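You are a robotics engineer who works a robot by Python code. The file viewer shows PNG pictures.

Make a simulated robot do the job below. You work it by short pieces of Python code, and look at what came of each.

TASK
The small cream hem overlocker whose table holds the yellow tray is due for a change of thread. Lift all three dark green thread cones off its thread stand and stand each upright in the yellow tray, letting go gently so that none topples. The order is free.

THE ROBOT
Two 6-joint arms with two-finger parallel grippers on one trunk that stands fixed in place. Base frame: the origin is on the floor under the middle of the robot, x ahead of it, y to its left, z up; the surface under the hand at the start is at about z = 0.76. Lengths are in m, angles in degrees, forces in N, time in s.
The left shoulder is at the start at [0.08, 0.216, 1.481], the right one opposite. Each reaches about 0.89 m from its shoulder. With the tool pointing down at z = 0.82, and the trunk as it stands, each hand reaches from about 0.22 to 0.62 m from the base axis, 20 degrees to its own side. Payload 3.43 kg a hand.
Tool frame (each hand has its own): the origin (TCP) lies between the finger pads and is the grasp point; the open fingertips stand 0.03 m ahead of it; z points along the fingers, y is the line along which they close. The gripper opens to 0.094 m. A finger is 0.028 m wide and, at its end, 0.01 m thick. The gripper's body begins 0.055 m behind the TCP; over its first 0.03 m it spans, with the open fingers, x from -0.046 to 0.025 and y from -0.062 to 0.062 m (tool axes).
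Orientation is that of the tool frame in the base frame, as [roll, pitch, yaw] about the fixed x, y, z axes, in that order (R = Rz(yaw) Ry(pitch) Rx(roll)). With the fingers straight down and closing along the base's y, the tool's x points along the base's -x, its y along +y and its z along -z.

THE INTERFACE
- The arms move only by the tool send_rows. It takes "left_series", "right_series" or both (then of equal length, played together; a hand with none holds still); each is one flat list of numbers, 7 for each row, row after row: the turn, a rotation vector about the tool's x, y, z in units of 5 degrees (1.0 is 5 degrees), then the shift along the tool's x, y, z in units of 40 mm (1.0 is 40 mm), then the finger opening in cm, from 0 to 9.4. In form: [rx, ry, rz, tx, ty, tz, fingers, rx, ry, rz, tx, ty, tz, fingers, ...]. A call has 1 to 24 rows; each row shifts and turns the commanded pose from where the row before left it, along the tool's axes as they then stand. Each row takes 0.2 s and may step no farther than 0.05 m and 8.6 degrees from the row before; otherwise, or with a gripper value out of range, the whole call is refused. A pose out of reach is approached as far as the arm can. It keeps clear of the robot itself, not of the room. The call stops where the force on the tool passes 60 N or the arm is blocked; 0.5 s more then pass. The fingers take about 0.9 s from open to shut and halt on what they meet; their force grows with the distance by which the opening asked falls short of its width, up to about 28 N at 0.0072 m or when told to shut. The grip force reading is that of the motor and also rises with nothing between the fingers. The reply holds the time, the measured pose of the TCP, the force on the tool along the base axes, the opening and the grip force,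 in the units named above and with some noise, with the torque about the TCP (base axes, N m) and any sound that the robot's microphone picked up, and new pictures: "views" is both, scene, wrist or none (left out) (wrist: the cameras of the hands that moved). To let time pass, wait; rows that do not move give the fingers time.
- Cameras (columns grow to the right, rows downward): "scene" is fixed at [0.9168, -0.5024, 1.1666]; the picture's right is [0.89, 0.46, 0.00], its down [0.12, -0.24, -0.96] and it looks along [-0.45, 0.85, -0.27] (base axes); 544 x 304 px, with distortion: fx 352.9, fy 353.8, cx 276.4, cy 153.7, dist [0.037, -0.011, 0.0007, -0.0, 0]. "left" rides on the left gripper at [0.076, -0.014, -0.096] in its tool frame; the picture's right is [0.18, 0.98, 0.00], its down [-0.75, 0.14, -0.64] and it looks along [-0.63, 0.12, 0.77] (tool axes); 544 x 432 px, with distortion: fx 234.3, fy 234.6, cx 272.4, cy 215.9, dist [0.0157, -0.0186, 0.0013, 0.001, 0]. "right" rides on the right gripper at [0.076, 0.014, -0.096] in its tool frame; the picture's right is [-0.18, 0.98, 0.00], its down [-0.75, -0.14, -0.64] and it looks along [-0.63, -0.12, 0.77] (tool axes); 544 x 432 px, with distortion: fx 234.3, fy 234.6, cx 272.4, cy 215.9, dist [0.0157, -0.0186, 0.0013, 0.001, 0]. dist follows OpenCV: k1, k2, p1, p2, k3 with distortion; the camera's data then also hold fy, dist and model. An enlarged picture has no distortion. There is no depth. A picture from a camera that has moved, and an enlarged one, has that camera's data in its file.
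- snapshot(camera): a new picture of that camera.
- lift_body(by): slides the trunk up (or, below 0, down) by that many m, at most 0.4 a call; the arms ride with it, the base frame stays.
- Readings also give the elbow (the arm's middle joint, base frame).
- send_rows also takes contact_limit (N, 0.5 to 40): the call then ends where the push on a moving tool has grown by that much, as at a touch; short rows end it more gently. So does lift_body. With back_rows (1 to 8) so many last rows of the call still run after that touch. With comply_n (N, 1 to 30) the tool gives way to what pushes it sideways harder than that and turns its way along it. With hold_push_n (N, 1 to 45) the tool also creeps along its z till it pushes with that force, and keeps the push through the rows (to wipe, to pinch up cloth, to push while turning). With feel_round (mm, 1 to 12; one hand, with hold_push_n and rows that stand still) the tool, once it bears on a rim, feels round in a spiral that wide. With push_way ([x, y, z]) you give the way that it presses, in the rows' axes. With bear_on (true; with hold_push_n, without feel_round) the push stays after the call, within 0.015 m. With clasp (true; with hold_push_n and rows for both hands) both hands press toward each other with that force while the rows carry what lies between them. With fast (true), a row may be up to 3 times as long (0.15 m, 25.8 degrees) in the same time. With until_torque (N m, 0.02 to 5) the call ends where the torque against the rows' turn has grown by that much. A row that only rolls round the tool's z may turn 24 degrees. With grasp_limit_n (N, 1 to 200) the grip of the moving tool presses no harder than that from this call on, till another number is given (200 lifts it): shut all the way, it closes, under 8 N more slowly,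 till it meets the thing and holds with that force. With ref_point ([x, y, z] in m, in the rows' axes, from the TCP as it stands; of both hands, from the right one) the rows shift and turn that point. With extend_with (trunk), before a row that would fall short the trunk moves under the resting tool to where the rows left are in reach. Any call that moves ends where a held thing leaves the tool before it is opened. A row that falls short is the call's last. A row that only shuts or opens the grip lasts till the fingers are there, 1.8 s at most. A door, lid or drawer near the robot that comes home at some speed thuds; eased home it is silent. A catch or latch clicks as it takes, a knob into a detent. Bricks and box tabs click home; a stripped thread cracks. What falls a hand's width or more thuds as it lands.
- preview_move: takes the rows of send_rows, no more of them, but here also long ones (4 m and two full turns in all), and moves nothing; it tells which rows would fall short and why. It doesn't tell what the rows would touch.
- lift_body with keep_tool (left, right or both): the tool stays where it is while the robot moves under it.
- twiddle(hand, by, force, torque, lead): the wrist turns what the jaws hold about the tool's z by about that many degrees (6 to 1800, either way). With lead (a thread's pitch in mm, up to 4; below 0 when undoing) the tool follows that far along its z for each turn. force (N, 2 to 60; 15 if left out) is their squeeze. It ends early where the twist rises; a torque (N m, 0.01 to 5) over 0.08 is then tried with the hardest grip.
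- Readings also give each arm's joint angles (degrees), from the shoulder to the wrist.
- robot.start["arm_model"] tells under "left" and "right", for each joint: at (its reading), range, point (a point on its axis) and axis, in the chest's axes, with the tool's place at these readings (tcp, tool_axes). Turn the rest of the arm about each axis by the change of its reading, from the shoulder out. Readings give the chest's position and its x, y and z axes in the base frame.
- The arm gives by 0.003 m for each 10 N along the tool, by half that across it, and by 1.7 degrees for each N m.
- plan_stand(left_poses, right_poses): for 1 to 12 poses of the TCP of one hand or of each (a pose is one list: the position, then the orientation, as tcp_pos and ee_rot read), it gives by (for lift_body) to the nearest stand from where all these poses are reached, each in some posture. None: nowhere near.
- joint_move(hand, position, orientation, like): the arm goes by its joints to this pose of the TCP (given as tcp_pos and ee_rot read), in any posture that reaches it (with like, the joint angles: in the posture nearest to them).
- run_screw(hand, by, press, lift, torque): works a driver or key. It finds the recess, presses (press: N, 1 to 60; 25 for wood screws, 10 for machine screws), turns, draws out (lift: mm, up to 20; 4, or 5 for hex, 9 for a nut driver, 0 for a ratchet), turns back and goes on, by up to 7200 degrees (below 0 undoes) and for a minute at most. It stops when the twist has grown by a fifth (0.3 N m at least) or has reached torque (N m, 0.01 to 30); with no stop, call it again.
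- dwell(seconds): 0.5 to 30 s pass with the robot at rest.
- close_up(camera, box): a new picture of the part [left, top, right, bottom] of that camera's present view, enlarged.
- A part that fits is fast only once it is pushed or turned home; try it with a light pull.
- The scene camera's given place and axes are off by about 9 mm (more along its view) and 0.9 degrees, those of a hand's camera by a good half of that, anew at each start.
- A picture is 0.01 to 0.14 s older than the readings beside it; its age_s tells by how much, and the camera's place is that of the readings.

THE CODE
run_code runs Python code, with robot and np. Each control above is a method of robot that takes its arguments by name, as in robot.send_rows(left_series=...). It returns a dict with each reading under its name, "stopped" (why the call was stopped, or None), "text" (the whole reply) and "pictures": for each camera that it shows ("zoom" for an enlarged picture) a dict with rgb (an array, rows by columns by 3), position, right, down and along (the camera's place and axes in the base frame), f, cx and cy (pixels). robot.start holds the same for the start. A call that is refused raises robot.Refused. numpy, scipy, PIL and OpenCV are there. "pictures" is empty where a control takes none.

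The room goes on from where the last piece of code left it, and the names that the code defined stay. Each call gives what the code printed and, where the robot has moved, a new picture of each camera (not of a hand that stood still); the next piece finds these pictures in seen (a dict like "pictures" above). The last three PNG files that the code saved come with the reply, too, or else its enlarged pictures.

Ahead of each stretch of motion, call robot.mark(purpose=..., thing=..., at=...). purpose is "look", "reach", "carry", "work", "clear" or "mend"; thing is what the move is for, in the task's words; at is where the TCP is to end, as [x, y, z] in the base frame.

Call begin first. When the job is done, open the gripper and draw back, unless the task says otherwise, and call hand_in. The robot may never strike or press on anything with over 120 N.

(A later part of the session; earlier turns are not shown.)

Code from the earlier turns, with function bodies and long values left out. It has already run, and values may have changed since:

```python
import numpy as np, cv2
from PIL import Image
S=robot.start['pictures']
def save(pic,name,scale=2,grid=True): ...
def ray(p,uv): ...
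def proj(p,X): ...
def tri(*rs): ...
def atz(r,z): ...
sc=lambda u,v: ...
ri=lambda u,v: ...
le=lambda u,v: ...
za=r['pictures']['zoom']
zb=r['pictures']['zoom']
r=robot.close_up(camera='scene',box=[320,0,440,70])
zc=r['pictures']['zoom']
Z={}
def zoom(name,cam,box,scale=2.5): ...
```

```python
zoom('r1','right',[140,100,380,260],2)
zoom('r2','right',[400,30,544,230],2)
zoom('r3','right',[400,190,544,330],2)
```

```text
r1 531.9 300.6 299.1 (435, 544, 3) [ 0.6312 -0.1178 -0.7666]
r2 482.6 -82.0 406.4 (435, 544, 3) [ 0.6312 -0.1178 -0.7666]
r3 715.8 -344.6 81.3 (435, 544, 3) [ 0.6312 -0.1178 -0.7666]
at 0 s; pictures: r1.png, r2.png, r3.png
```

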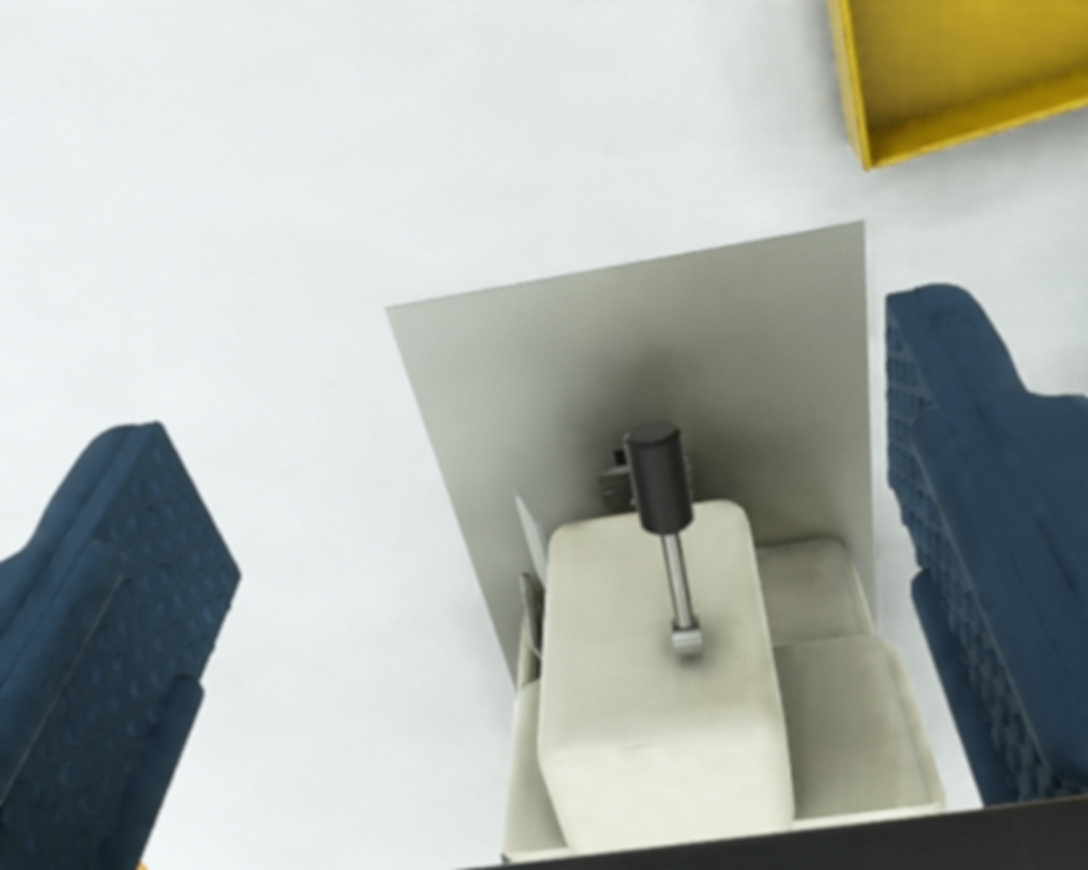

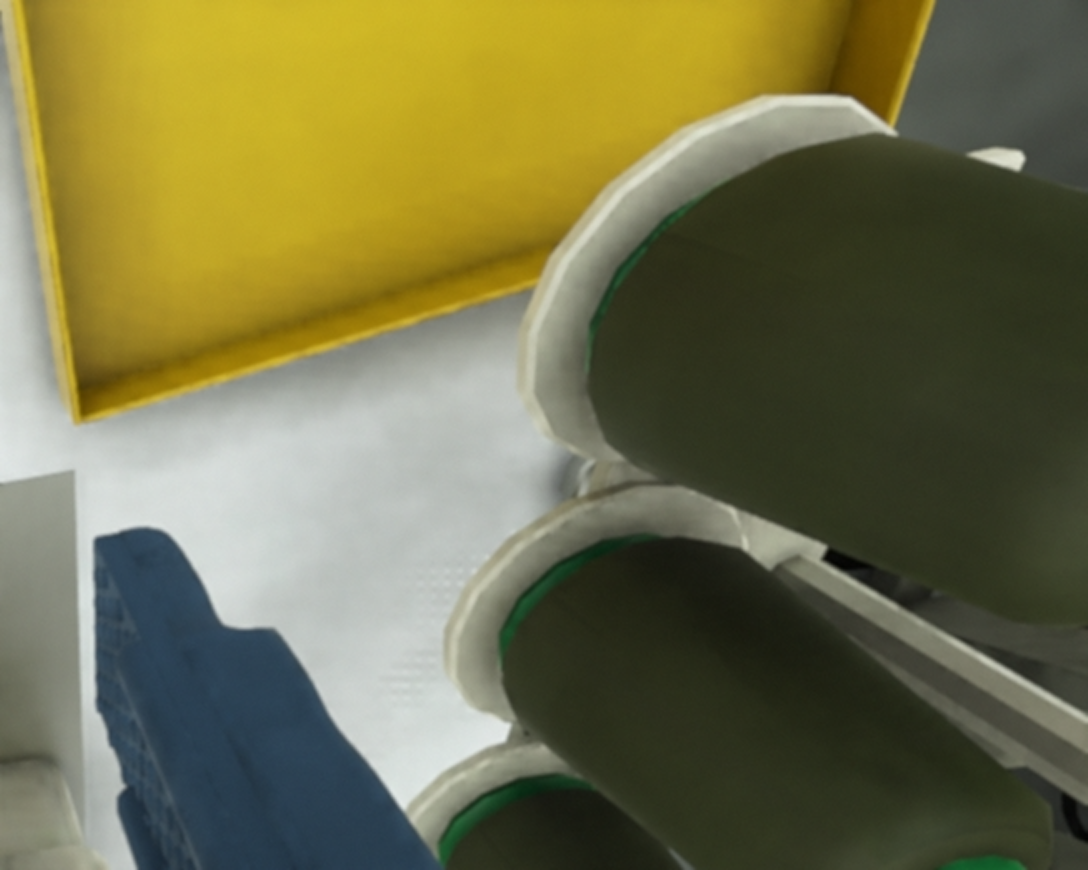

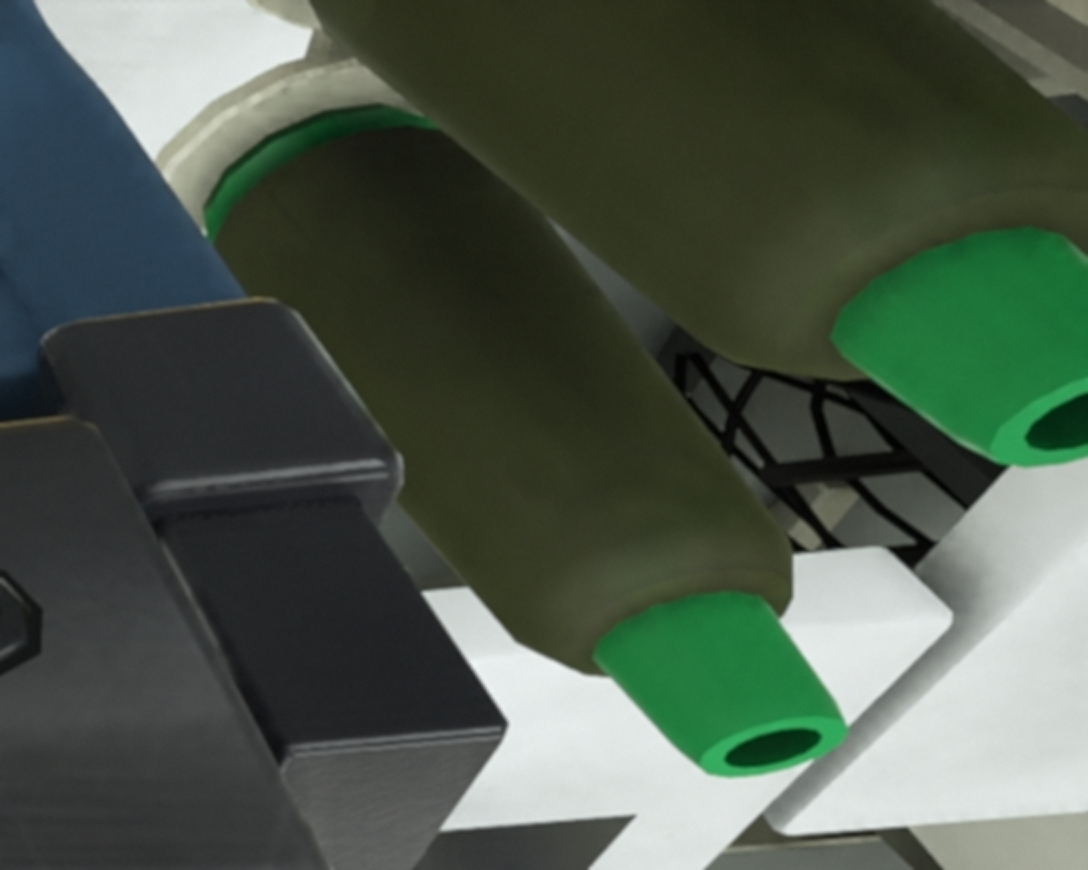

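```python
from scipy.spatial.transform import Rotation as Ro, Slerp
from scipy.optimize import least_squares
def Rof(e): return Ro.from_euler('xyz',e,degrees=True).as_matrix()
T0={h:(np.array(robot.start[h+'_tcp_pos']),Rof(robot.start[h+'_ee_rot'])) for h in ('left','right')}
def corr(p,c):
    # c: 3 shift, 3 turn, in the camera's own axes
    B=np.c_[p['right'],p['down'],p['along']]
    q=dict(p); q['position']=np.array(p['position'])+B@c[:3]
    B=B@Ro.from_rotvec(c[3:]).as_matrix()
    q['right'],q['down'],q['along']=B.T
    return q
fobs=[('l1','left',1,-1,626,404),('l1','left',-1,-1,640,708),('l2','left',1,1,510,157),('l2','left',-1,1,367,468),
('r1','right',1,-1,159,422),('r1','right',-1,-1,241,576),('r1','right',1,1,886,295),('r1','right',-1,1,889,482),
('sf','right',1,1,876,491),('sf','right',-1,1,1047,509),('sf','right',-1,-1,562,673),('sl','left',1,1,681,588),('sl','left',-1,1,829,597),('sl','left',-1,-1,609,667)]
cobs=[('za',0,528,91),('l3',0,125,710),('za',1,872,122),('r3',1,1085,418),('za',2,1261,155),('r3',2,773,747)]
tobs=[('st',1,-1,1,932,598),('l3',1,-1,1,305,240),('r1',1,-1,1,867,170),('r2',1,-1,1,77,423),('l1',1,1,1,780,175),('l1',1,1,0,808,135),('st',-1,-1,1,238,460),('st',-1,1,1,704,69),('st',-1,-1,0,248,566),('st',1,-1,0,931,712)]
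def unpack(x):
    return dict(scene=x[0:6],left=x[6:12],right=x[12:18]),x[18:21],x[21:27].reshape(3,2),x[27],x[28:35]
def traypt(t,a,b,c):
    cs,sn=np.cos(t[2]),np.sin(t[2]);u=a*t[3]/2;v=b*t[4]/2
    return np.array([t[0]+cs*u-sn*v,t[1]+sn*u+cs*v,t[5] if c else t[6]])
def res(x):
    C,f,cones,zt,t=unpack(x);r=[]
    def ob(n,X,u,v,s=1):
        p=Z[n];q=corr(p,C[p['cam']]);e=proj(q,X)[0]-(np.array([u,v])/p['scale']-.5)
        d=np.linalg.norm(X-q['position'])
        r.extend(e/p['f']/np.hypot(0.0012,0.0005/d)/s)
    for n,h,a,b,u,v in fobs: ob(n,T0[h][0]+T0[h][1]@np.array([a*f[0],b*f[1],f[2]]),u,v)
    for n,i,u,v in cobs: ob(n,np.r_[cones[i],zt],u,v,4 if (n,i)==('r3',1) else 1)
    for n,a,b,c,u,v in tobs: ob(n,traypt(t,a,b,c),u,v)
    r.extend(C['scene'][:3]/[.006,.006,.009]);r.extend(C['scene'][3:]/np.radians(.6))
    for h in('left','right'): r.extend(C[h][:3]/.0035);r.extend(C[h][3:]/np.radians(.4))
    r.extend((f-[.0135,.047,.03])/[.001,.0007,.001]); r.append((t[6]-.76)/.005)
    return np.array(r)
x0=np.r_[np.zeros(18),.0135,.047,.03,.593,.185,.694,.18,.794,.174,1.028,.515,.14,.117,.19,.265,.787,.76]
so=least_squares(res,x0,x_scale=0.01)
np.set_printoptions(precision=4,suppress=True,linewidth=160)
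CC,ff,cones,ZT,tray=unpack(so.x)
sd=np.sqrt(np.diag(np.linalg.inv(so.jac.T@so.jac)))
print(CC,ff,cones,ZT,tray,np.degrees(tray[2]),sep='\n');print(so.fun.round(1));print(sd[21:])
print([traypt(tray,a,b,1) for a in(-1,1) for b in(-1,1)])
def zr(n,u,v):
    p=Z[n];return ray(corr(p,CC[p['cam']]),(u/p['scale']-.5,v/p['scale']-.5))
def axdist(r,c):
    o,d=r;t=((c-o[:2])@d[:2])/(d[:2]@d[:2]);X=o+t*d
    return round(float(np.cross(d[:2]/np.linalg.norm(d[:2]),X[:2]-c)),4),round(float(X[2]),4)
for nm,pts in dict(tiptop=[(484,91),(572,91)],tipbase=[(473,180),(581,180)],shoulder=[(418,212),(637,212)],wide=[(388,560),(663,565)],ybot=[(403,598),(650,598)],base=[(420,632),(630,632)],dish=[(370,640),(682,640)]).items():
    print(nm,[axdist(zr('za',*p),cones[0]) for p in pts])
# mast
print('mast foot',atz(zr('l1',655,545),.768),atz(zr('l1',660,530),.766))
def xy_int(r1,r2):
    A=np.c_[r1[1][:2],-r2[1][:2]];t=np.linalg.solve(A,r2[0][:2]-r1[0][:2]);return r1[0][:2]+t[0]*r1[1][:2]
m=xy_int(zr('zb',412,400),zr('r2',1000,705));print('mast',m,xy_int(zr('zb',412,400),zr('l1',655,545)))
print([axdist(zr('zb',u,v),m) for u,v in[(383,400),(440,400),(398,5),(458,5)]],[axdist(zr('zc',u,v),m) for u,v in[(311,3),(399,3)]])
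print('lever',tri(zr('st',765,255),zr('r1',653,433)))
```

```text
{'scene': array([ 0.0028,  0.0003,  0.0054, -0.0023,  0.0057,  0.0108]), 'left': array([-0.0003,  0.002 ,  0.0051, -0.0032, -0.0023,  0.0073]), 'right': array([ 0.0089, -0.0016,  0.0025, -0.0063,  0.0061,  0.0027])}
[0.0136 0.0477 0.0295]
[[0.5994 0.187 ]
 [0.7004 0.1854]
 [0.8001 0.1863]]
1.0252668905755138
[0.5254 0.1448 0.1141 0.1804 0.2571 0.7879 0.7586]
6.535104763371236
[ 0.3 -0.3  0.1 -0.2 -0.2  0.  -0.3  0.5  0.2 -0.3 -0.   0.5  0.2  0.4 -0.1 -0.9  0.1 -0.2 -0.1 -0.   0.2  0.1  0.4 -0.  -0.4 -0.2  0.5  0.1 -0.1  0.3  0.
  0.   0.1  0.  -0.1 -0.2 -0.1 -0.4 -0.   0.1 -0.7  0.1 -0.1 -0.1 -0.  -0.3  0.2  0.6  0.5 -0.1 -0.3  0.2  0.4 -0.3 -0.6  0.3  0.2 -0.1  0.   0.2  0.5  0.1
  0.6 -0.2  0.5  1.  -0.1  0.6  1.5 -0.5 -0.3  1.   2.5 -0.4  0.7 -0.9  0.9  0.4  0.1  1.  -0.5 -0.3]
[0.001  0.0016 0.0012 0.002  0.0014 0.0019 0.0012 0.0011 0.001  0.0037 0.0017 0.0009 0.0018 0.0021]
[array([0.4504, 0.0069, 0.7879]), array([0.4212, 0.2623, 0.7879]), array([0.6297, 0.0274, 0.7879]), array([0.6004, 0.2828, 0.7879])]
tiptop [(0.0122, 1.0256), (-0.0125, 1.0256)]
tipbase [(0.0154, 1.0001), (-0.0152, 1.0001)]
shoulder [(0.031, 0.9911), (-0.0311, 0.9911)]
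wide [(0.0409, 0.8863), (-0.04, 0.8851)]
ybot [(0.0366, 0.8742), (-0.0363, 0.8746)]
base [(0.0316, 0.8633), (-0.0306, 0.8637)]
dish [(0.0465, 0.8613), (-0.0459, 0.8619)]
mast foot [0.7012 0.2493 0.768 ] [0.6979 0.2501 0.766 ]
mast [0.7001 0.2527] [0.701  0.2494]
[(0.0081, 1.0433), (-0.0078, 1.0436), (0.0083, 1.1515), (-0.0077, 1.1514)] [(0.0073, 1.2675), (-0.0084, 1.267)]
lever (array([ 0.6424, -0.055 ,  0.9115]), [0.0013, 0.0013])
at 0 s; pictures: none, as the robot has not moved
```

```python
from scipy.interpolate import PchipInterpolator, CubicSpline
from scipy.optimize import minimize
MAST=np.array([.7005,.251]); ZB=.859
def RR(psi,th):
    p,t=np.radians([psi,th]);z=np.array([np.cos(t)*np.cos(p),np.cos(t)*np.sin(p),-np.sin(t)]);y=np.array([-np.sin(p),np.cos(p),0])
    return np.c_[np.cross(y,z),y,z]
def t2w(u,v):
    c,s=np.cos(tray[2]),np.sin(tray[2]);return np.array([tray[0]+c*u-s*v,tray[1]+s*u+c*v])
def gaps(x):
    P=x[:6].reshape(3,2);g=[]
    for p in P:
        g+=[tray[3]/2-.002-.0405-abs(p[0]),tray[4]/2-.002-.0405-abs(p[1]),np.linalg.norm(t2w(*p)-cones[0])-.0865]
    g+=[np.linalg.norm(P[i]-P[j])-.081 for i,j in((0,1),(1,2),(0,2))]
    return np.array(g)
o=minimize(lambda x:-x[6],[.036,-.074,-.036,-.015,-.02,.074,.005],constraints=dict(type='ineq',fun=lambda x:gaps(x)-x[6]),method='SLSQP')
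print(o.x,gaps(o.x),[t2w(*p) for p in o.x[:6].reshape(3,2)])
print('plate corner',atz(zr('l1',580,135),.854))
# threads
for a,b in [((370,0),(461,768)),((474,0),(648,768)),((583,0),(843,768))]:
    r1=zr('zc',*a);r2=zr('zc',*b);n=np.cross(r1[1],r2[1]);o_=r1[0]
    f=lambda y,z: round(o_[0]-(n[1]*(y-o_[1])+n[2]*(z-o_[2]))/n[0],3)
    print([(y,z,f(y,z)) for y,z in[(.186,1.3),(.186,1.35),(.186,1.4),(.25,1.35),(.25,1.4),(.25,1.45),(-.11,.88)]])
# gripper sample points (tool frame)
def boxpts(x,y,z,s=.004):
    g=[np.linspace(a,b,max(2,int((b-a)/s)+1)) for a,b in(x,y,z)]
    P=np.stack(np.meshgrid(*g,indexing='ij'),-1)
    m=np.ones(P.shape[:3],bool);m[1:-1,1:-1,1:-1]=False
    return P[m]
def gpts(w):
    L=[]
    for s in(-1,1):
        for th,z in((.01,(.003,.03)),(.015,(-.055,.003))):
            L.append(boxpts((-.014,.014),sorted((s*w/2,s*(w/2+th))),z))
    L.append(boxpts((-.046,.025),(-.062,.062),(-.085,-.055),.008))
    L.append(boxpts((-.05,.045),(-.055,.055),(-.25,-.085),.012))
    L.append(boxpts((.045,.105),(-.044,.016),(-.135,-.075),.008))
    return np.vstack(L)
PH=np.array([0,.012,.015,.027,.132,.141,.1411,.166]);PR=np.array([.031,.031,.0365,.0405,.031,.022,.0153,.0124])
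prof=np.c_[np.r_[0,PR,0],np.r_[0,PH,.166]]
def dcone(P,c,zb):
    q=np.c_[np.linalg.norm(P[:,:2]-c,axis=1),P[:,2]-zb]
    d=np.full(len(q),9.)
    for a,b in zip(prof[:-1],prof[1:]):
        t=np.clip((q-a)@(b-a)/((b-a)@(b-a)),0,1);d=np.minimum(d,np.linalg.norm(q-a-t[:,None]*(b-a),axis=1))
    ins=(q[:,1]>0)&(q[:,1]<.166)&(q[:,0]<np.interp(q[:,1],PH,PR))
    return np.where(ins,-d,d).min()
def dcyl(P,c,r,z0,z1):
    a=np.linalg.norm(P[:,:2]-c,axis=1)-r;b=np.maximum(z0-P[:,2],P[:,2]-z1)
    return np.where((a<0)&(b<0),np.maximum(a,b),np.hypot(np.maximum(a,0),np.maximum(b,0))).min()
world={'c1':(cones[0],ZB),'c2':(cones[1],ZB),'c3':(cones[2],ZB)}
SPIN=.99
def clear(path,held=None,skip=()):
    out={}
    for i,(p,R,w) in enumerate(path):
        G=gpts(max(w/100,.066))
        if held is not None: G=np.vstack([G,held])
        P=G@R.T+p
        d={k:dcone(P,*v) for k,v in world.items() if k not in skip}
        d['mast']=dcyl(P,MAST,.008,.76,1.5)
        for j in range(3):
            if 'd%d'%(j+1) in skip: continue
            d['d%d'%(j+1)]=dcyl(P,cones[j],.046,.85,.863); d['s%d'%(j+1)]=dcyl(P,cones[j],.005,.85,SPIN)
        for k,v in d.items():
            if k not in out or v<out[k][0]: out[k]=(round(float(v),4),i)
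    return out
def mkpath(W,vmax=.03,wmax=6.,blend=.03,acc=.008,v0=0,v1=0):
    """W: list of (pos,R,opening[,speed]); rounded polyline with eased speed, one pose a row"""
    P=np.array([w[0] for w in W]);Q=Ro.from_matrix([w[1] for w in W]);O=np.array([w[2] for w in W],float)
    k=vmax/wmax
    L=[max(np.linalg.norm(P[i+1]-P[i]),k*np.degrees((Q[i].inv()*Q[i+1]).magnitude()),1e-4) for i in range(len(W)-1)]
    s=np.r_[0,np.cumsum(L)];N=int(s[-1]/.0005)+2;u=np.linspace(0,s[-1],N);ds=u[1]
    X=np.c_[[np.interp(u,s,P[:,j]) for j in range(3)]].T
    q=Slerp(s,Q)(np.clip(u,0,s[-1])).as_quat()
    for i in range(1,N):
        if q[i]@q[i-1]<0:q[i]*=-1
    A=np.c_[X,q];n=min(int(blend/ds),N-2)
    if n>1:
        E=np.vstack([2*A[0]-A[n:0:-1],A,2*A[-1]-A[-2:-n-2:-1]]);ker=np.hanning(2*n+1);ker/=ker.sum()
        A=np.c_[[np.convolve(E[:,j],ker,'valid') for j in range(7)]].T
    seg=np.clip(np.searchsorted(s,u,'right')-1,0,len(L)-1)
    v=np.array([W[j+1][3] if len(W[j+1])>3 else vmax for j in seg],float)
    v[0]=max(v0,.002);v[-1]=max(v1,.002)
    for i in range(1,N):v[i]=min(v[i],np.sqrt(v[i-1]**2+2*acc*ds))
    for i in range(N-2,-1,-1):v[i]=min(v[i],np.sqrt(v[i+1]**2+2*acc*ds))
    t=np.r_[0,np.cumsum(2*ds/(v[1:]+v[:-1]))];m=int(np.ceil(t[-1]))
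    out=[]
    for tt in np.linspace(0,t[-1],m+1):
        uu=np.interp(tt,t,u);a=np.array([np.interp(uu,u,A[:,j]) for j in range(7)])
        out.append((a[:3],Ro.from_quat(a[3:]).as_matrix(),float(np.interp(uu,s,O))))
    return out
def rows(path):
    r=[]
    for (p0,R0,_),(p1,R1,w) in zip(path[:-1],path[1:]):
        r+=list(np.degrees(Ro.from_matrix(R0.T@R1).as_rotvec())/5)+list(R0.T@(p1-p0)/.04)+[min(max(w,0),9.4)]
    return [float(a) for a in r]
last=robot.start
def cur(h='left'): return np.array(last[h+'_tcp_pos']),Rof(last[h+'_ee_rot'])
def show(r):
    global last
    last=r
    print(r['text'])
ZG=.968;OFF=.005
def grasp(c,psi,th=40,z=ZG):
    R=RR(psi,th);return np.r_[c,z]-OFF*R[:,2],R
g1,R1=grasp(cones[0],-30)
p,R=cur()
path1=mkpath([(p,R,9.4),(g1-.125*R1[:,2],R1,9.4),(g1-.06*R1[:,2],R1,9.4)])
print(len(path1)-1,clear(path1))
pr,Rr=cur('right');n=len(path1)-1
pathr=[(pr+(np.array([.585,-.23,pr[2]])-pr)*(.5-.5*np.cos(np.pi*i/n)),Rr,9.4) for i in range(n+1)]
print(robot.preview_move(left_series=rows(path1),right_series=rows(pathr))['text'])
def pose6(p,R): return [float(a) for a in np.r_[p,Ro.from_matrix(R).as_euler('xyz',degrees=True)]]
PL=[t2w(*p) for p in o.x[:6].reshape(3,2)]
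ps=[grasp(cones[1],55),grasp(cones[2],40),grasp(cones[2],40,z=1.11),grasp(PL[0],-30,z=.87),grasp(PL[1],-25,z=.87),grasp(PL[2],-65,z=.87),grasp(PL[2],-65,z=1.08)]
print(robot.plan_stand(left_poses=[pose6(*a) for a in ps])['text'])
```

```text
[ 0.0359 -0.0742 -0.0359 -0.0153 -0.0112  0.0742  0.0118] [0.0118 0.0118 0.0293 0.0118 0.0708 0.0377 0.0365 0.0118 0.0118 0.0118 0.0118 0.0747] [array([0.5695, 0.0752]), array([0.4915, 0.1256]), array([0.5058, 0.2173])]
plate corner [0.5791 0.2618 0.854 ]
[(0.186, 1.3, np.float64(0.715)), (0.186, 1.35, np.float64(0.706)), (0.186, 1.4, np.float64(0.697)), (0.25, 1.35, np.float64(0.69)), (0.25, 1.4, np.float64(0.681)), (0.25, 1.45, np.float64(0.672)), (-0.11, 0.88, np.float64(0.867))]
[(0.186, 1.3, np.float64(0.727)), (0.186, 1.35, np.float64(0.712)), (0.186, 1.4, np.float64(0.698)), (0.25, 1.35, np.float64(0.698)), (0.25, 1.4, np.float64(0.683)), (0.25, 1.45, np.float64(0.669)), (-0.11, 0.88, np.float64(0.916))]
[(0.186, 1.3, np.float64(0.739)), (0.186, 1.35, np.float64(0.719)), (0.186, 1.4, np.float64(0.698)), (0.25, 1.35, np.float64(0.707)), (0.25, 1.4, np.float64(0.686)), (0.25, 1.45, np.float64(0.666)), (-0.11, 0.88, np.float64(0.966))]
16 {'c1': (0.0215, 16), 'c2': (0.0758, 16), 'c3': (0.1659, 16), 'mast': (0.0802, 16), 'd1': (0.1175, 16), 's1': (0.0466, 16), 'd2': (0.1405, 16), 's2': (0.1017, 16), 'd3': (0.2041, 16), 's3': (0.192, 16)}
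every row is in reach
by: None
at 0 s; pictures: scene
```

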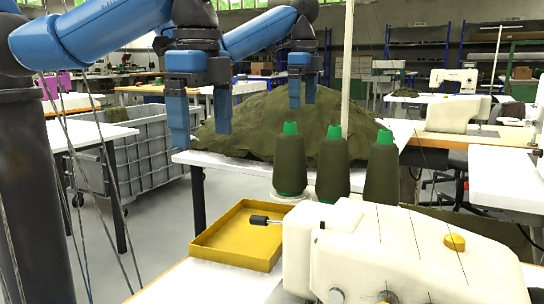

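```python
AM=robot.start['arm_model']['left']
def fk(q,zc):
    R=np.eye(3);t=np.zeros(3);pts=[]
    for i in range(7):
        a=np.array(AM['axis'][i]);p=np.array(AM['point'][i]);pts.append(R@p+t)
        Ri=Ro.from_rotvec(a*np.radians(q[i]-AM['at'][i])).as_matrix()
        t=R@(p-Ri@p)+t;R=R@Ri
    o_=np.array([0,0,zc])
    return R@np.array(AM['tcp'])+t+o_,R@np.array(AM['tool_axes']).T,np.array(pts)+o_
idx=[0,1,3,4,5,6];RG=np.array(AM['range'])[idx]
def ik(p,R,zc,q0=(0,30,70,0,-50,0)):
    def f(x):
        q=np.zeros(7);q[idx]=x;a,b,_=fk(q,zc)
        return np.r_[(a-p)*1000,Ro.from_matrix(R.T@b).as_rotvec()*300]
    s=least_squares(f,np.clip(q0,RG[:,0]+.01,RG[:,1]-.01),bounds=(RG[:,0],RG[:,1]))
    return s.x,np.linalg.norm(s.fun)
for a in ps:
    print(np.round(pose6(*a),3),robot.plan_stand(left_poses=[pose6(*a)])['text'])
    for zc in(1.481,1.38,1.3):
        q,e=ik(*a,zc);print('   ',zc,q.round(0),round(e,1))
```

```text
[   0.698    0.182    0.971 -180.      50.    -125.   ] by: -0.3
    1.481 [-17.  39.  36. -53. -67.  91.] 0.0
    1.38 [-17.  34.  63. -48. -81.  73.] 0.0
    1.3 [-17.  36.  74. -47. -90.  63.] 0.0
[   0.797    0.184    0.971  180.      50.    -140.   ] by: -0.3
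    1.481 [-12.  52.  12. -57. -43.  87.] 32.1
    1.38 [-13.  50.  34. -46. -58.  69.] 0.0
    1.3 [-13.  48.  53. -40. -70.  56.] 0.0
[   0.797    0.184    1.113  180.      50.    -140.   ] by: -0.2
    1.481 [-13.  48.  46. -42. -65.  61.] 0.0
    1.38 [-13.  50.  60. -39. -77.  50.] 0.0
    1.3 [-13.  55.  65. -38. -85.  44.] 0.0
[  0.566   0.077   0.873 180.     50.    150.   ] by: -0.1
    1.481 [-10.   3.  72.  31. -31. -41.] 0.0
    1.38 [-10.  -0.  95.  21. -48. -28.] 0.0
    1.3 [-10.   1. 108.  18. -62. -22.] 0.0
[   0.488    0.127    0.873 -180.      50.     155.   ] by: 0.0
    1.481 [ -5. -11.  87.  31. -31. -40.] 0.0
    1.38 [ -5. -14. 108.  21. -48. -28.] 0.0
    1.3 [ -5. -13. 122.  18. -62. -22.] 0.0
[  0.504   0.221   0.873 180.     50.    115.   ] by: -0.1
    1.481 [  22.    9.   65.   52.  -78. -101.] 0.0
    1.38 [ 22.   5.  89.  50. -90. -86.] 0.0
    1.3 [ 22.   6. 102.  51. -99. -75.] 0.0
[  0.504   0.221   1.083 180.     50.    115.   ] by: 0.0
    1.481 [  22.    7.  106.   52. -103.  -71.] 0.0
    1.38 [  22.   14.  117.   56. -113.  -56.] 0.0
    1.3 [  22.   20.  122.   61. -115.  -45.] 23.2
at 0 s; pictures: scene
```

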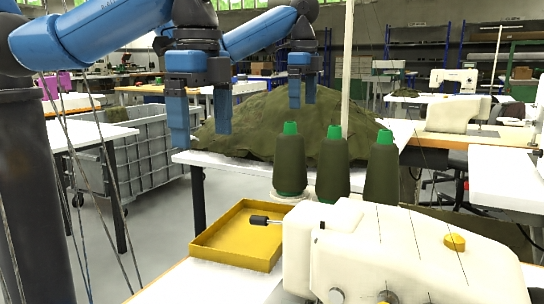

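```python
robot.mark(purpose='reach',thing='nearest dark green thread cone',at=[float(a) for a in g1])
r=robot.send_rows(left_series=rows(path1),right_series=rows(pathr));show(r)
print(path1[-1][0],pose6(*path1[-1][:2]))
def overlay(pic,cam,objs,name,scale=2,extra=()):
    q=corr(pic,CC[cam]);im=cv2.resize(np.ascontiguousarray(pic['rgb']),None,fx=scale,fy=scale,interpolation=cv2.INTER_CUBIC)
    a=np.linspace(0,2*np.pi,48)
    def draw(X,col):
        X=np.atleast_2d(X);D=X-q['position'];ok=(D@q['along'])/np.linalg.norm(D,axis=1)>.52
        if ok.any():
            for u in (proj(q,X[ok])+.5)*scale: cv2.circle(im,(int(u[0]),int(u[1])),1,col,-1)
    for c,zb in objs:
        for h,rr in((.002,.031),(.027,.0405),(.132,.031),(.141,.0153),(.166,.0124)):
            draw(np.c_[c[0]+rr*np.cos(a),c[1]+rr*np.sin(a),0*a+zb+h],(255,0,0))
    draw(np.c_[np.full(60,MAST[0]),np.full(60,MAST[1]),np.linspace(.76,1.4,60)],(0,0,255))
    T=[traypt(tray,*k,1) for k in((-1,-1),(1,-1),(1,1),(-1,1),(-1,-1))]
    for A,B in zip(T[:-1],T[1:]): draw(np.linspace(A,B,30),(0,0,255))
    for X in extra: draw(X,(255,0,255))
    Image.fromarray(im).save(name)
L1=robot.snapshot(camera='left')['pictures']['left']
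overlay(L1,'left',world.values(),'ol.png')
```

```text
time: 3.6
left_tcp_pos: [0.5557, 0.2103, 1.0119]
left_ee_rot: [180.0, 49.8, 150.5]
left_contact_force: [0.7, 0.6, 0.5]
left_torque: [0.01, 0.0, 0.0]
left_gripper_width: 0.0941
left_grasp_force: 0.1
left_joint angles: [12.0, -1.4, 0.0, 102.9, 34.1, -64.5, -46.0]
left_elbow: [0.1085, 0.2215, 1.1179]
right_tcp_pos: [0.5844, -0.2317, 1.0648]
right_ee_rot: [-179.9, -0.1, 179.9]
right_contact_force: [0.8, 0.9, 0.8]
right_torque: [0.02, -0.01, -0.02]
right_gripper_width: 0.094
right_grasp_force: 0.2
right_joint angles: [1.7, 27.2, 0.0, 86.7, 0.0, -114.0, -1.6]
right_elbow: [0.28, -0.2213, 1.1774]
left joints allow a turn about the tool's z of: [120.0, -220.0]
right joints allow a turn about the tool's z of: [170.0, -170.0]
trunk travel left (down, up): [-0.812, 0.028]
chest position: [0.0, -0.0002, 1.4813]
chest axes: [[1.0, 0.0, -0.0002], [0.0, 1.0, 0.0001], [0.0002, -0.0001, 1.0]]
[0.5563 0.2119 1.0098] [0.5562773080887258, 0.211920283604961, 1.0097811946296253, -179.99999999999997, 49.99999999999999, 150.0]
at 4 s; pictures: scene, right, left, ol.png
```

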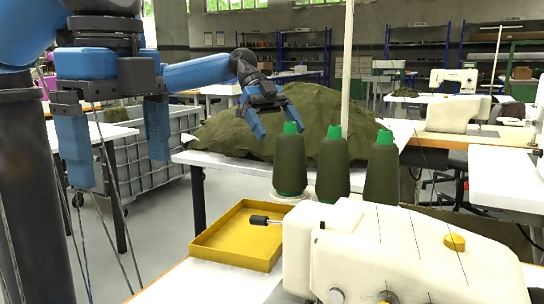

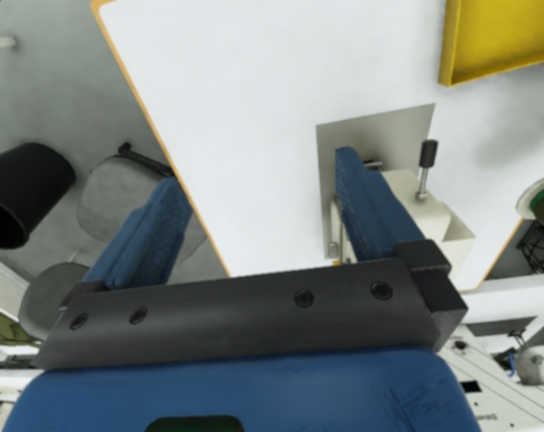

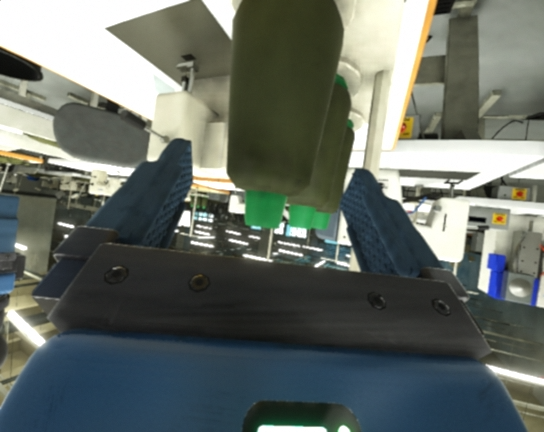

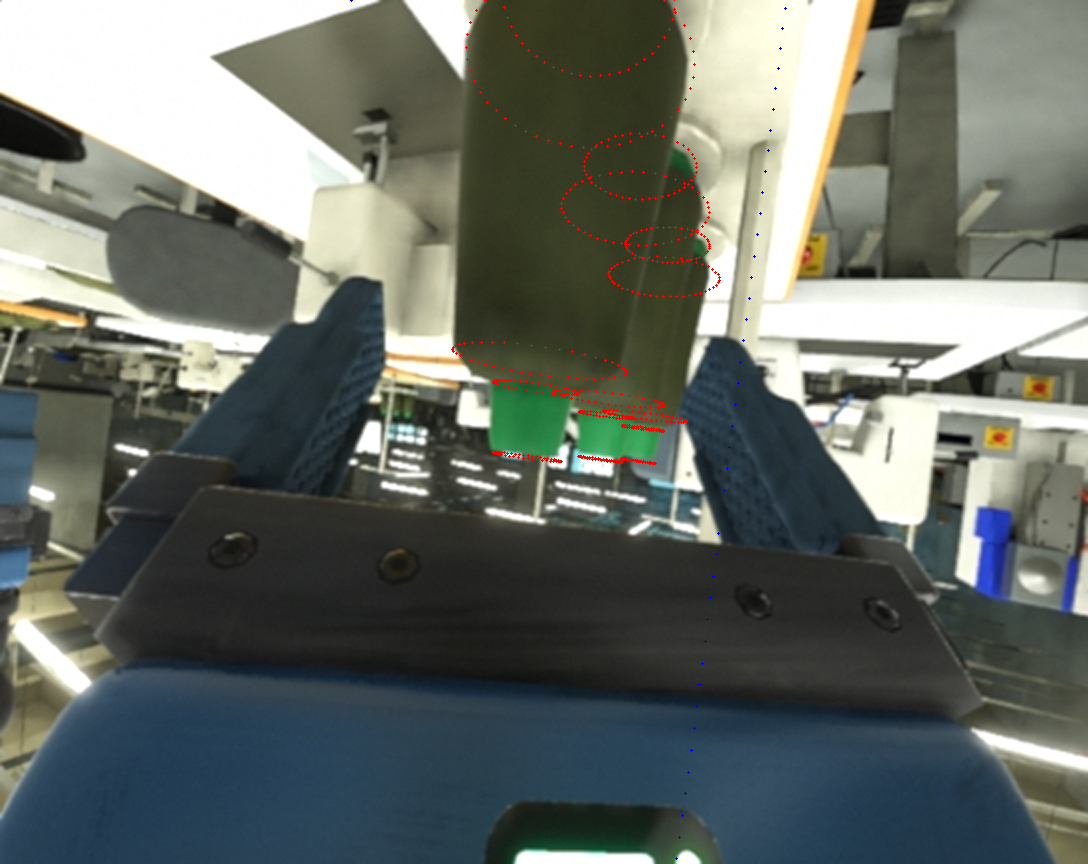

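```python
p,R=cur()
pa=mkpath([(p,R,9.4),(g1,R1,9.0,.015)])
print(clear(pa))
rw=rows(pa)+[0,0,0,0,0,0,0]
r=robot.send_rows(left_series=rw,grasp_limit_n=22);show(r)
print(g1)
zoom('g1','scene',[230,70,400,220],2)
for a in ps: print(robot.plan_stand(left_poses=[pose6(*a)])['text'])
```

```text
{'c1': (0.0101, 6), 'c2': (0.0264, 6), 'c3': (0.1186, 6), 'mast': (0.0499, 6), 'd1': (0.0782, 6), 's1': (0.04, 5), 'd2': (0.0845, 6), 's2': (0.0551, 6), 'd3': (0.1456, 6), 's3': (0.1477, 6)}
time: 6.6
left_tcp_pos: [0.5959, 0.1894, 0.9716]
left_ee_rot: [180.0, 50.2, 149.8]
left_contact_force: [0.7, -1.0, 1.4]
left_torque: [-0.04, 0.02, -0.04]
left_gripper_width: 0.0675
left_grasp_force: 21.9
left_joint angles: [7.9, 4.2, 0.0, 89.0, 35.1, -55.4, -48.4]
left_elbow: [0.1438, 0.2215, 1.1263]
right_tcp_pos: [0.5844, -0.2316, 1.0648]
right_ee_rot: [-179.9, 0.0, 179.9]
right_contact_force: [0.2, 0.6, 0.1]
right_torque: [0.02, -0.01, 0.0]
right_gripper_width: 0.094
right_grasp_force: 0.0
right_joint angles: [1.6, 27.2, 0.0, 86.7, 0.0, -114.0, -1.6]
right_elbow: [0.28, -0.2213, 1.1774]
left joints allow a turn about the tool's z of: [120.0, -220.0]
trunk travel left (down, up): [-0.812, 0.028]
chest position: [-0.0001, -0.0003, 1.4813]
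chest axes: [[1.0, -0.0001, -0.0002], [0.0001, 1.0, 0.0002], [0.0002, -0.0002, 1.0]]
[0.5961 0.1889 0.9712]
g1 725.8 193.0 171.3 (307, 544, 3) [-0.4455  0.8545 -0.2671]
by: -0.3
by: -0.3
by: -0.2
by: -0.1
by: 0.0
by: -0.1
by: 0.0
at 7 s; pictures: scene, left, g1.png
```

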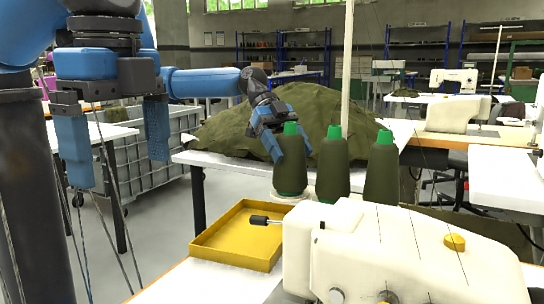

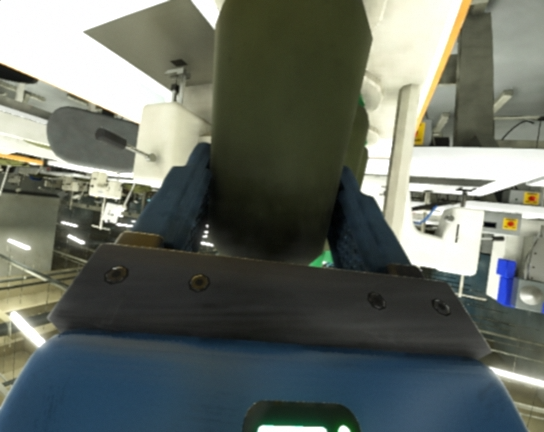

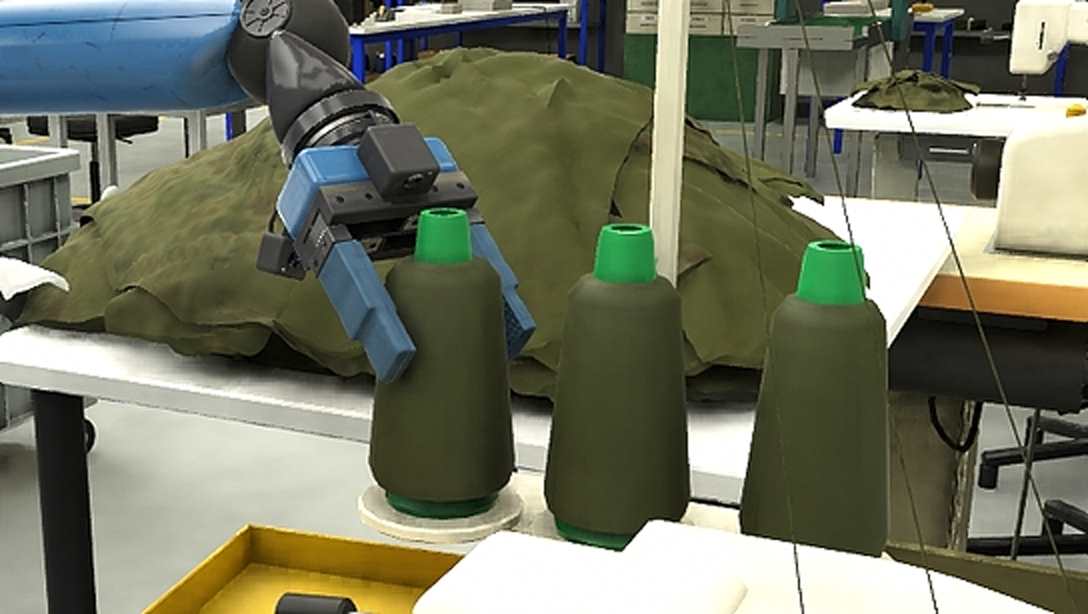

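```python
G1=cur()
robot.mark(purpose='carry',thing='first thread cone to the yellow tray',at=[float(a) for a in grasp(PL[0],-30,z=.871)[0]])
pa=mkpath([(g1,R1,0),(g1+[0,0,.015],R1,0,.01),(g1+[0,0,.105],R1,0,.02)])
r=robot.send_rows(left_series=rows(pa));show(r)
cmd=(pa[-1][0],R1)
z=zoom('g1','scene',[230,60,400,220],2)
overlay(z,'scene',[(cones[0],ZB+cur()[0][2]-G1[0][2])],'g1.png',2.5)
```

```text
time: 8.5
left_tcp_pos: [0.595, 0.1911, 1.0747]
left_ee_rot: [180.0, 50.1, 149.9]
left_contact_force: [-0.1, -0.1, -2.4]
left_torque: [0.0, 0.0, -0.01]
left_gripper_width: 0.0675
left_grasp_force: 21.6
left_joint angles: [8.0, 5.9, 0.0, 105.9, 30.0, -71.2, -37.2]
left_elbow: [0.1525, 0.2234, 1.1245]
right_tcp_pos: [0.5847, -0.2313, 1.0647]
right_ee_rot: [-179.9, 0.0, 179.9]
right_contact_force: [0.4, 0.7, -0.5]
right_torque: [0.02, 0.01, 0.01]
right_gripper_width: 0.094
right_grasp_force: 0.0
right_joint angles: [1.6, 27.2, 0.0, 86.7, 0.0, -114.0, -1.6]
right_elbow: [0.28, -0.2213, 1.1774]
left joints allow a turn about the tool's z of: [130.0, -210.0]
trunk travel left (down, up): [-0.812, 0.028]
chest position: [0.0003, 0.0, 1.4813]
chest axes: [[1.0, 0.0, -0.0004], [0.0, 1.0, -0.0001], [0.0004, 0.0001, 1.0]]
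g1 680.5 198.0 179.7 (307, 544, 3) [-0.4455  0.8545 -0.2671]
at 9 s; pictures: scene, left, g1.png
```

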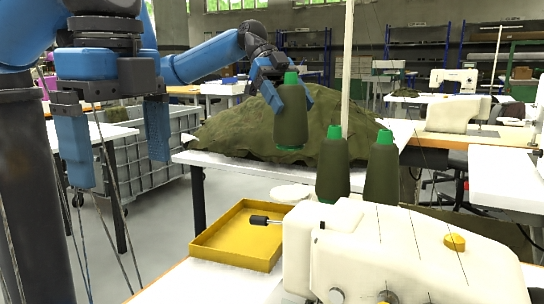

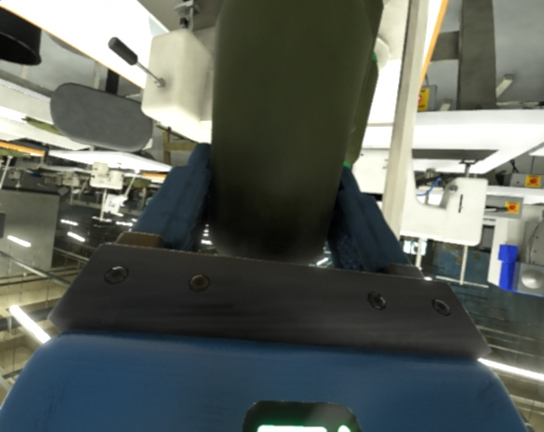

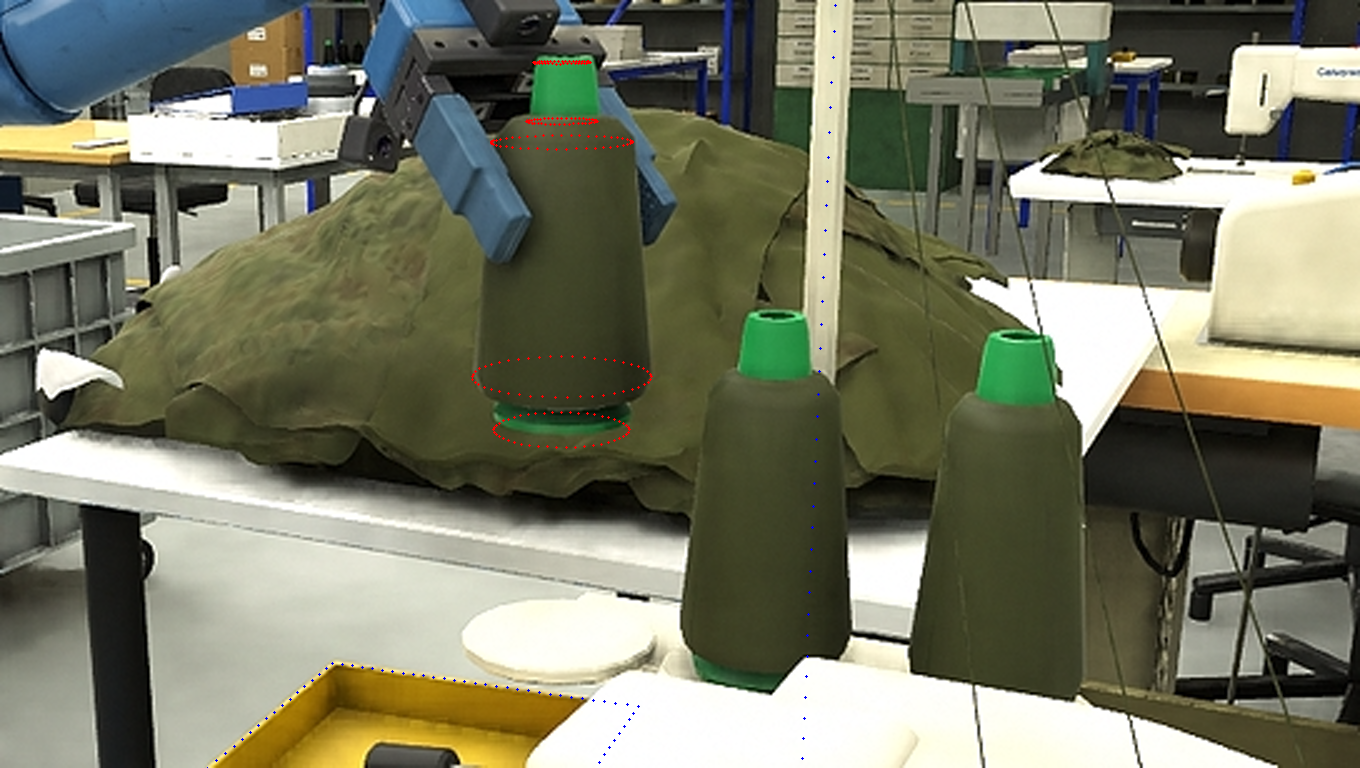

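```python
SPIN=.86; ZB=.8635
PH=np.array([0,.007,.0105,.0225,.1275,.1365,.1366,.162]);prof=np.c_[np.r_[0,PR,0],np.r_[0,PH,.162]]
world={'c2':(cones[1],ZB),'c3':(cones[2],ZB)}
def overlay(pic,cam,objs,name,scale=2,extra=()):
    q=corr(pic,CC[cam]);im=cv2.resize(np.ascontiguousarray(pic['rgb']),None,fx=scale,fy=scale,interpolation=cv2.INTER_CUBIC)
    a=np.linspace(0,2*np.pi,48)
    def draw(X,col):
        X=np.atleast_2d(X);D=X-q['position'];ok=(D@q['along'])/np.linalg.norm(D,axis=1)>.52
        if ok.any():
            for u in (proj(q,X[ok])+.5)*scale: cv2.circle(im,(int(u[0]),int(u[1])),1,col,-1)
    for c,zb in objs:
        for h,rr in((0,.031),(.0225,.0405),(.1275,.031),(.1365,.0153),(.162,.0124)):
            draw(np.c_[c[0]+rr*np.cos(a),c[1]+rr*np.sin(a),0*a+zb+h],(255,0,0))
    draw(np.c_[np.full(60,MAST[0]),np.full(60,MAST[1]),np.linspace(.76,1.4,60)],(0,0,255))
    T=[traypt(tray,*k,1) for k in((-1,-1),(1,-1),(1,1),(-1,1),(-1,-1))]
    for A,B in zip(T[:-1],T[1:]): draw(np.linspace(A,B,30),(0,0,255))
    for X in extra: draw(X,(255,0,255))
    Image.fromarray(im).save(name)
p,R=cur()
for c,psi in((1,55),(2,35)):
    for dz in(0,.05,.08,.11,.14):
        g,Rg=grasp(cones[c],psi,z=ZG+dz)
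        print(c,dz,robot.preview_move(left_series=rows([(p,R,0),(g,Rg,0)]))['text'],ik(g,Rg,1.481)[0].round(0))
def heldpts(th=40):
    g,R=grasp(np.zeros(2),0,th);a=np.linspace(0,2*np.pi,40);L=[]
    for h in np.r_[np.linspace(0,.16,25),.0225]:
        rr=np.interp(h,PH,PR);L.append(np.c_[rr*np.cos(a),rr*np.sin(a),0*a+ZB+h])
    return (np.vstack(L)-g)@R
HP=heldpts()
a1,_=grasp(PL[0],-30,z=.8655)
pa=mkpath([(p,R,0),(a1+[0,0,.14],R1,0)])
print(len(pa),clear(pa,HP))
print(clear([(a1+[0,0,d],R1,8.4) for d in np.linspace(0,.14,15)],HP))
```

```text
1 0 every row is in reach [-17.  39.  36. -53. -67.  91.]
1 0.05 every row is in reach [-17.  35.  53. -49. -75.  80.]
1 0.08 every row is in reach [-17.  34.  59. -48. -79.  76.]
1 0.11 every row is in reach [-17.  34.  65. -47. -82.  72.]
1 0.14 every row is in reach [-17.  34.  69. -47. -86.  68.]
2 0 left hand would fall short: row 1 (row 1: the arm is stretched; short by 0.017 m and 5.0 degrees; the last pose is in reach with the trunk moved by -0.05 m; with extend_with the robot looks for a place from which the rows are in reach) [-11.  52.  12. -57. -39.  84.]
2 0.05 every row is in reach [-12.  56.  12. -54. -43.  80.]
2 0.08 every row is in reach [-12.  47.  35. -45. -53.  65.]
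2 0.11 every row is in reach [-12.  45.  44. -41. -58.  59.]
2 0.14 every row is in reach [-12.  45.  51. -39. -62.  55.]
9 {'c2': (0.0302, 0), 'c3': (0.1295, 0), 'mast': (0.0603, 0), 'd1': (0.0523, 6), 's1': (0.0755, 5), 'd2': (0.0874, 4), 's2': (0.1175, 3), 'd3': (0.1596, 3), 's3': (0.1962, 2)}
{'c2': (0.0726, 3), 'c3': (0.1568, 3), 'mast': (0.1533, 0), 'd1': (0.0098, 0), 's1': (0.0507, 0), 'd2': (0.067, 0), 's2': (0.108, 0), 'd3': (0.1512, 0), 's3': (0.1922, 0)}
at 9 s; pictures: scene
```

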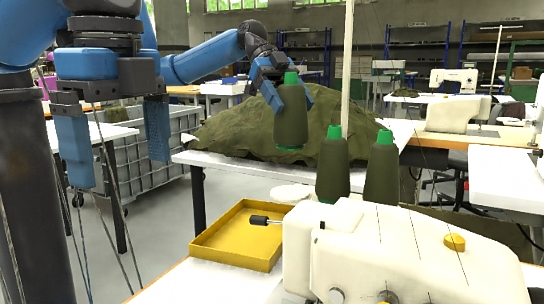

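```python
for psi in(-30,-40,-45,-50,-60):
    a,Ra=grasp(PL[0],psi,z=.8655);print(psi,clear([(a+[0,0,d],Ra,8.4) for d in np.linspace(0,.14,15)],HP)['d1'])
a1,Ra=grasp(PL[0],-45,z=.8655)
pa=mkpath([(*cur(),0),(a1+[0,0,.15],Ra,0)])
print(clear(pa,HP))
r=robot.send_rows(left_series=rows(pa));show(r)
print(a1+[0,0,.15])
def heldc():
    p,R=cur();X=p+OFF*R[:,2];return X[:2],X[2]-(ZG-ZB)
z=zoom('g1','scene',[170,80,340,280],2)
overlay(z,'scene',[heldc(),(PL[0],.761)],'g1.png',2.5)
```

```text
-30 (0.0098, 0)
-40 (0.0092, 0)
-45 (0.0098, 0)
-50 (0.0111, 0)
-60 (0.0148, 0)
{'c2': (0.0302, 0), 'c3': (0.1295, 0), 'mast': (0.0603, 0), 'd1': (0.0601, 6), 's1': (0.0813, 5), 'd2': (0.0915, 4), 's2': (0.1198, 3), 'd3': (0.161, 2), 's3': (0.1969, 2)}
time: 10.6
left_tcp_pos: [0.5675, 0.0763, 1.0189]
left_ee_rot: [180.0, 50.0, 134.6]
left_contact_force: [0.8, 0.4, -1.2]
left_torque: [0.0, 0.01, -0.01]
left_gripper_width: 0.0675
left_grasp_force: 22.2
left_joint angles: [-4.1, 3.5, 0.0, 98.7, 34.1, -64.6, -45.6]
left_elbow: [0.1381, 0.2139, 1.124]
right_tcp_pos: [0.5847, -0.2314, 1.0647]
right_ee_rot: [-179.9, 0.0, 179.9]
right_contact_force: [-0.4, 0.0, 0.7]
right_torque: [0.01, 0.04, 0.01]
right_gripper_width: 0.094
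right_grasp_force: 0.1
right_joint angles: [1.6, 27.2, 0.0, 86.7, 0.0, -114.0, -1.6]
right_elbow: [0.28, -0.2213, 1.1774]
left joints allow a turn about the tool's z of: [120.0, -210.0]
trunk travel left (down, up): [-0.812, 0.028]
chest position: [0.0003, -0.0002, 1.4813]
chest axes: [[1.0, 0.0, -0.0004], [0.0, 1.0, 0.0001], [0.0004, -0.0001, 1.0]]
[0.5668 0.0779 1.0187]
g1 545.5 304.7 113.3 (307, 544, 3) [-0.4455  0.8545 -0.2671]
at 11 s; pictures: scene, left, g1.png
```

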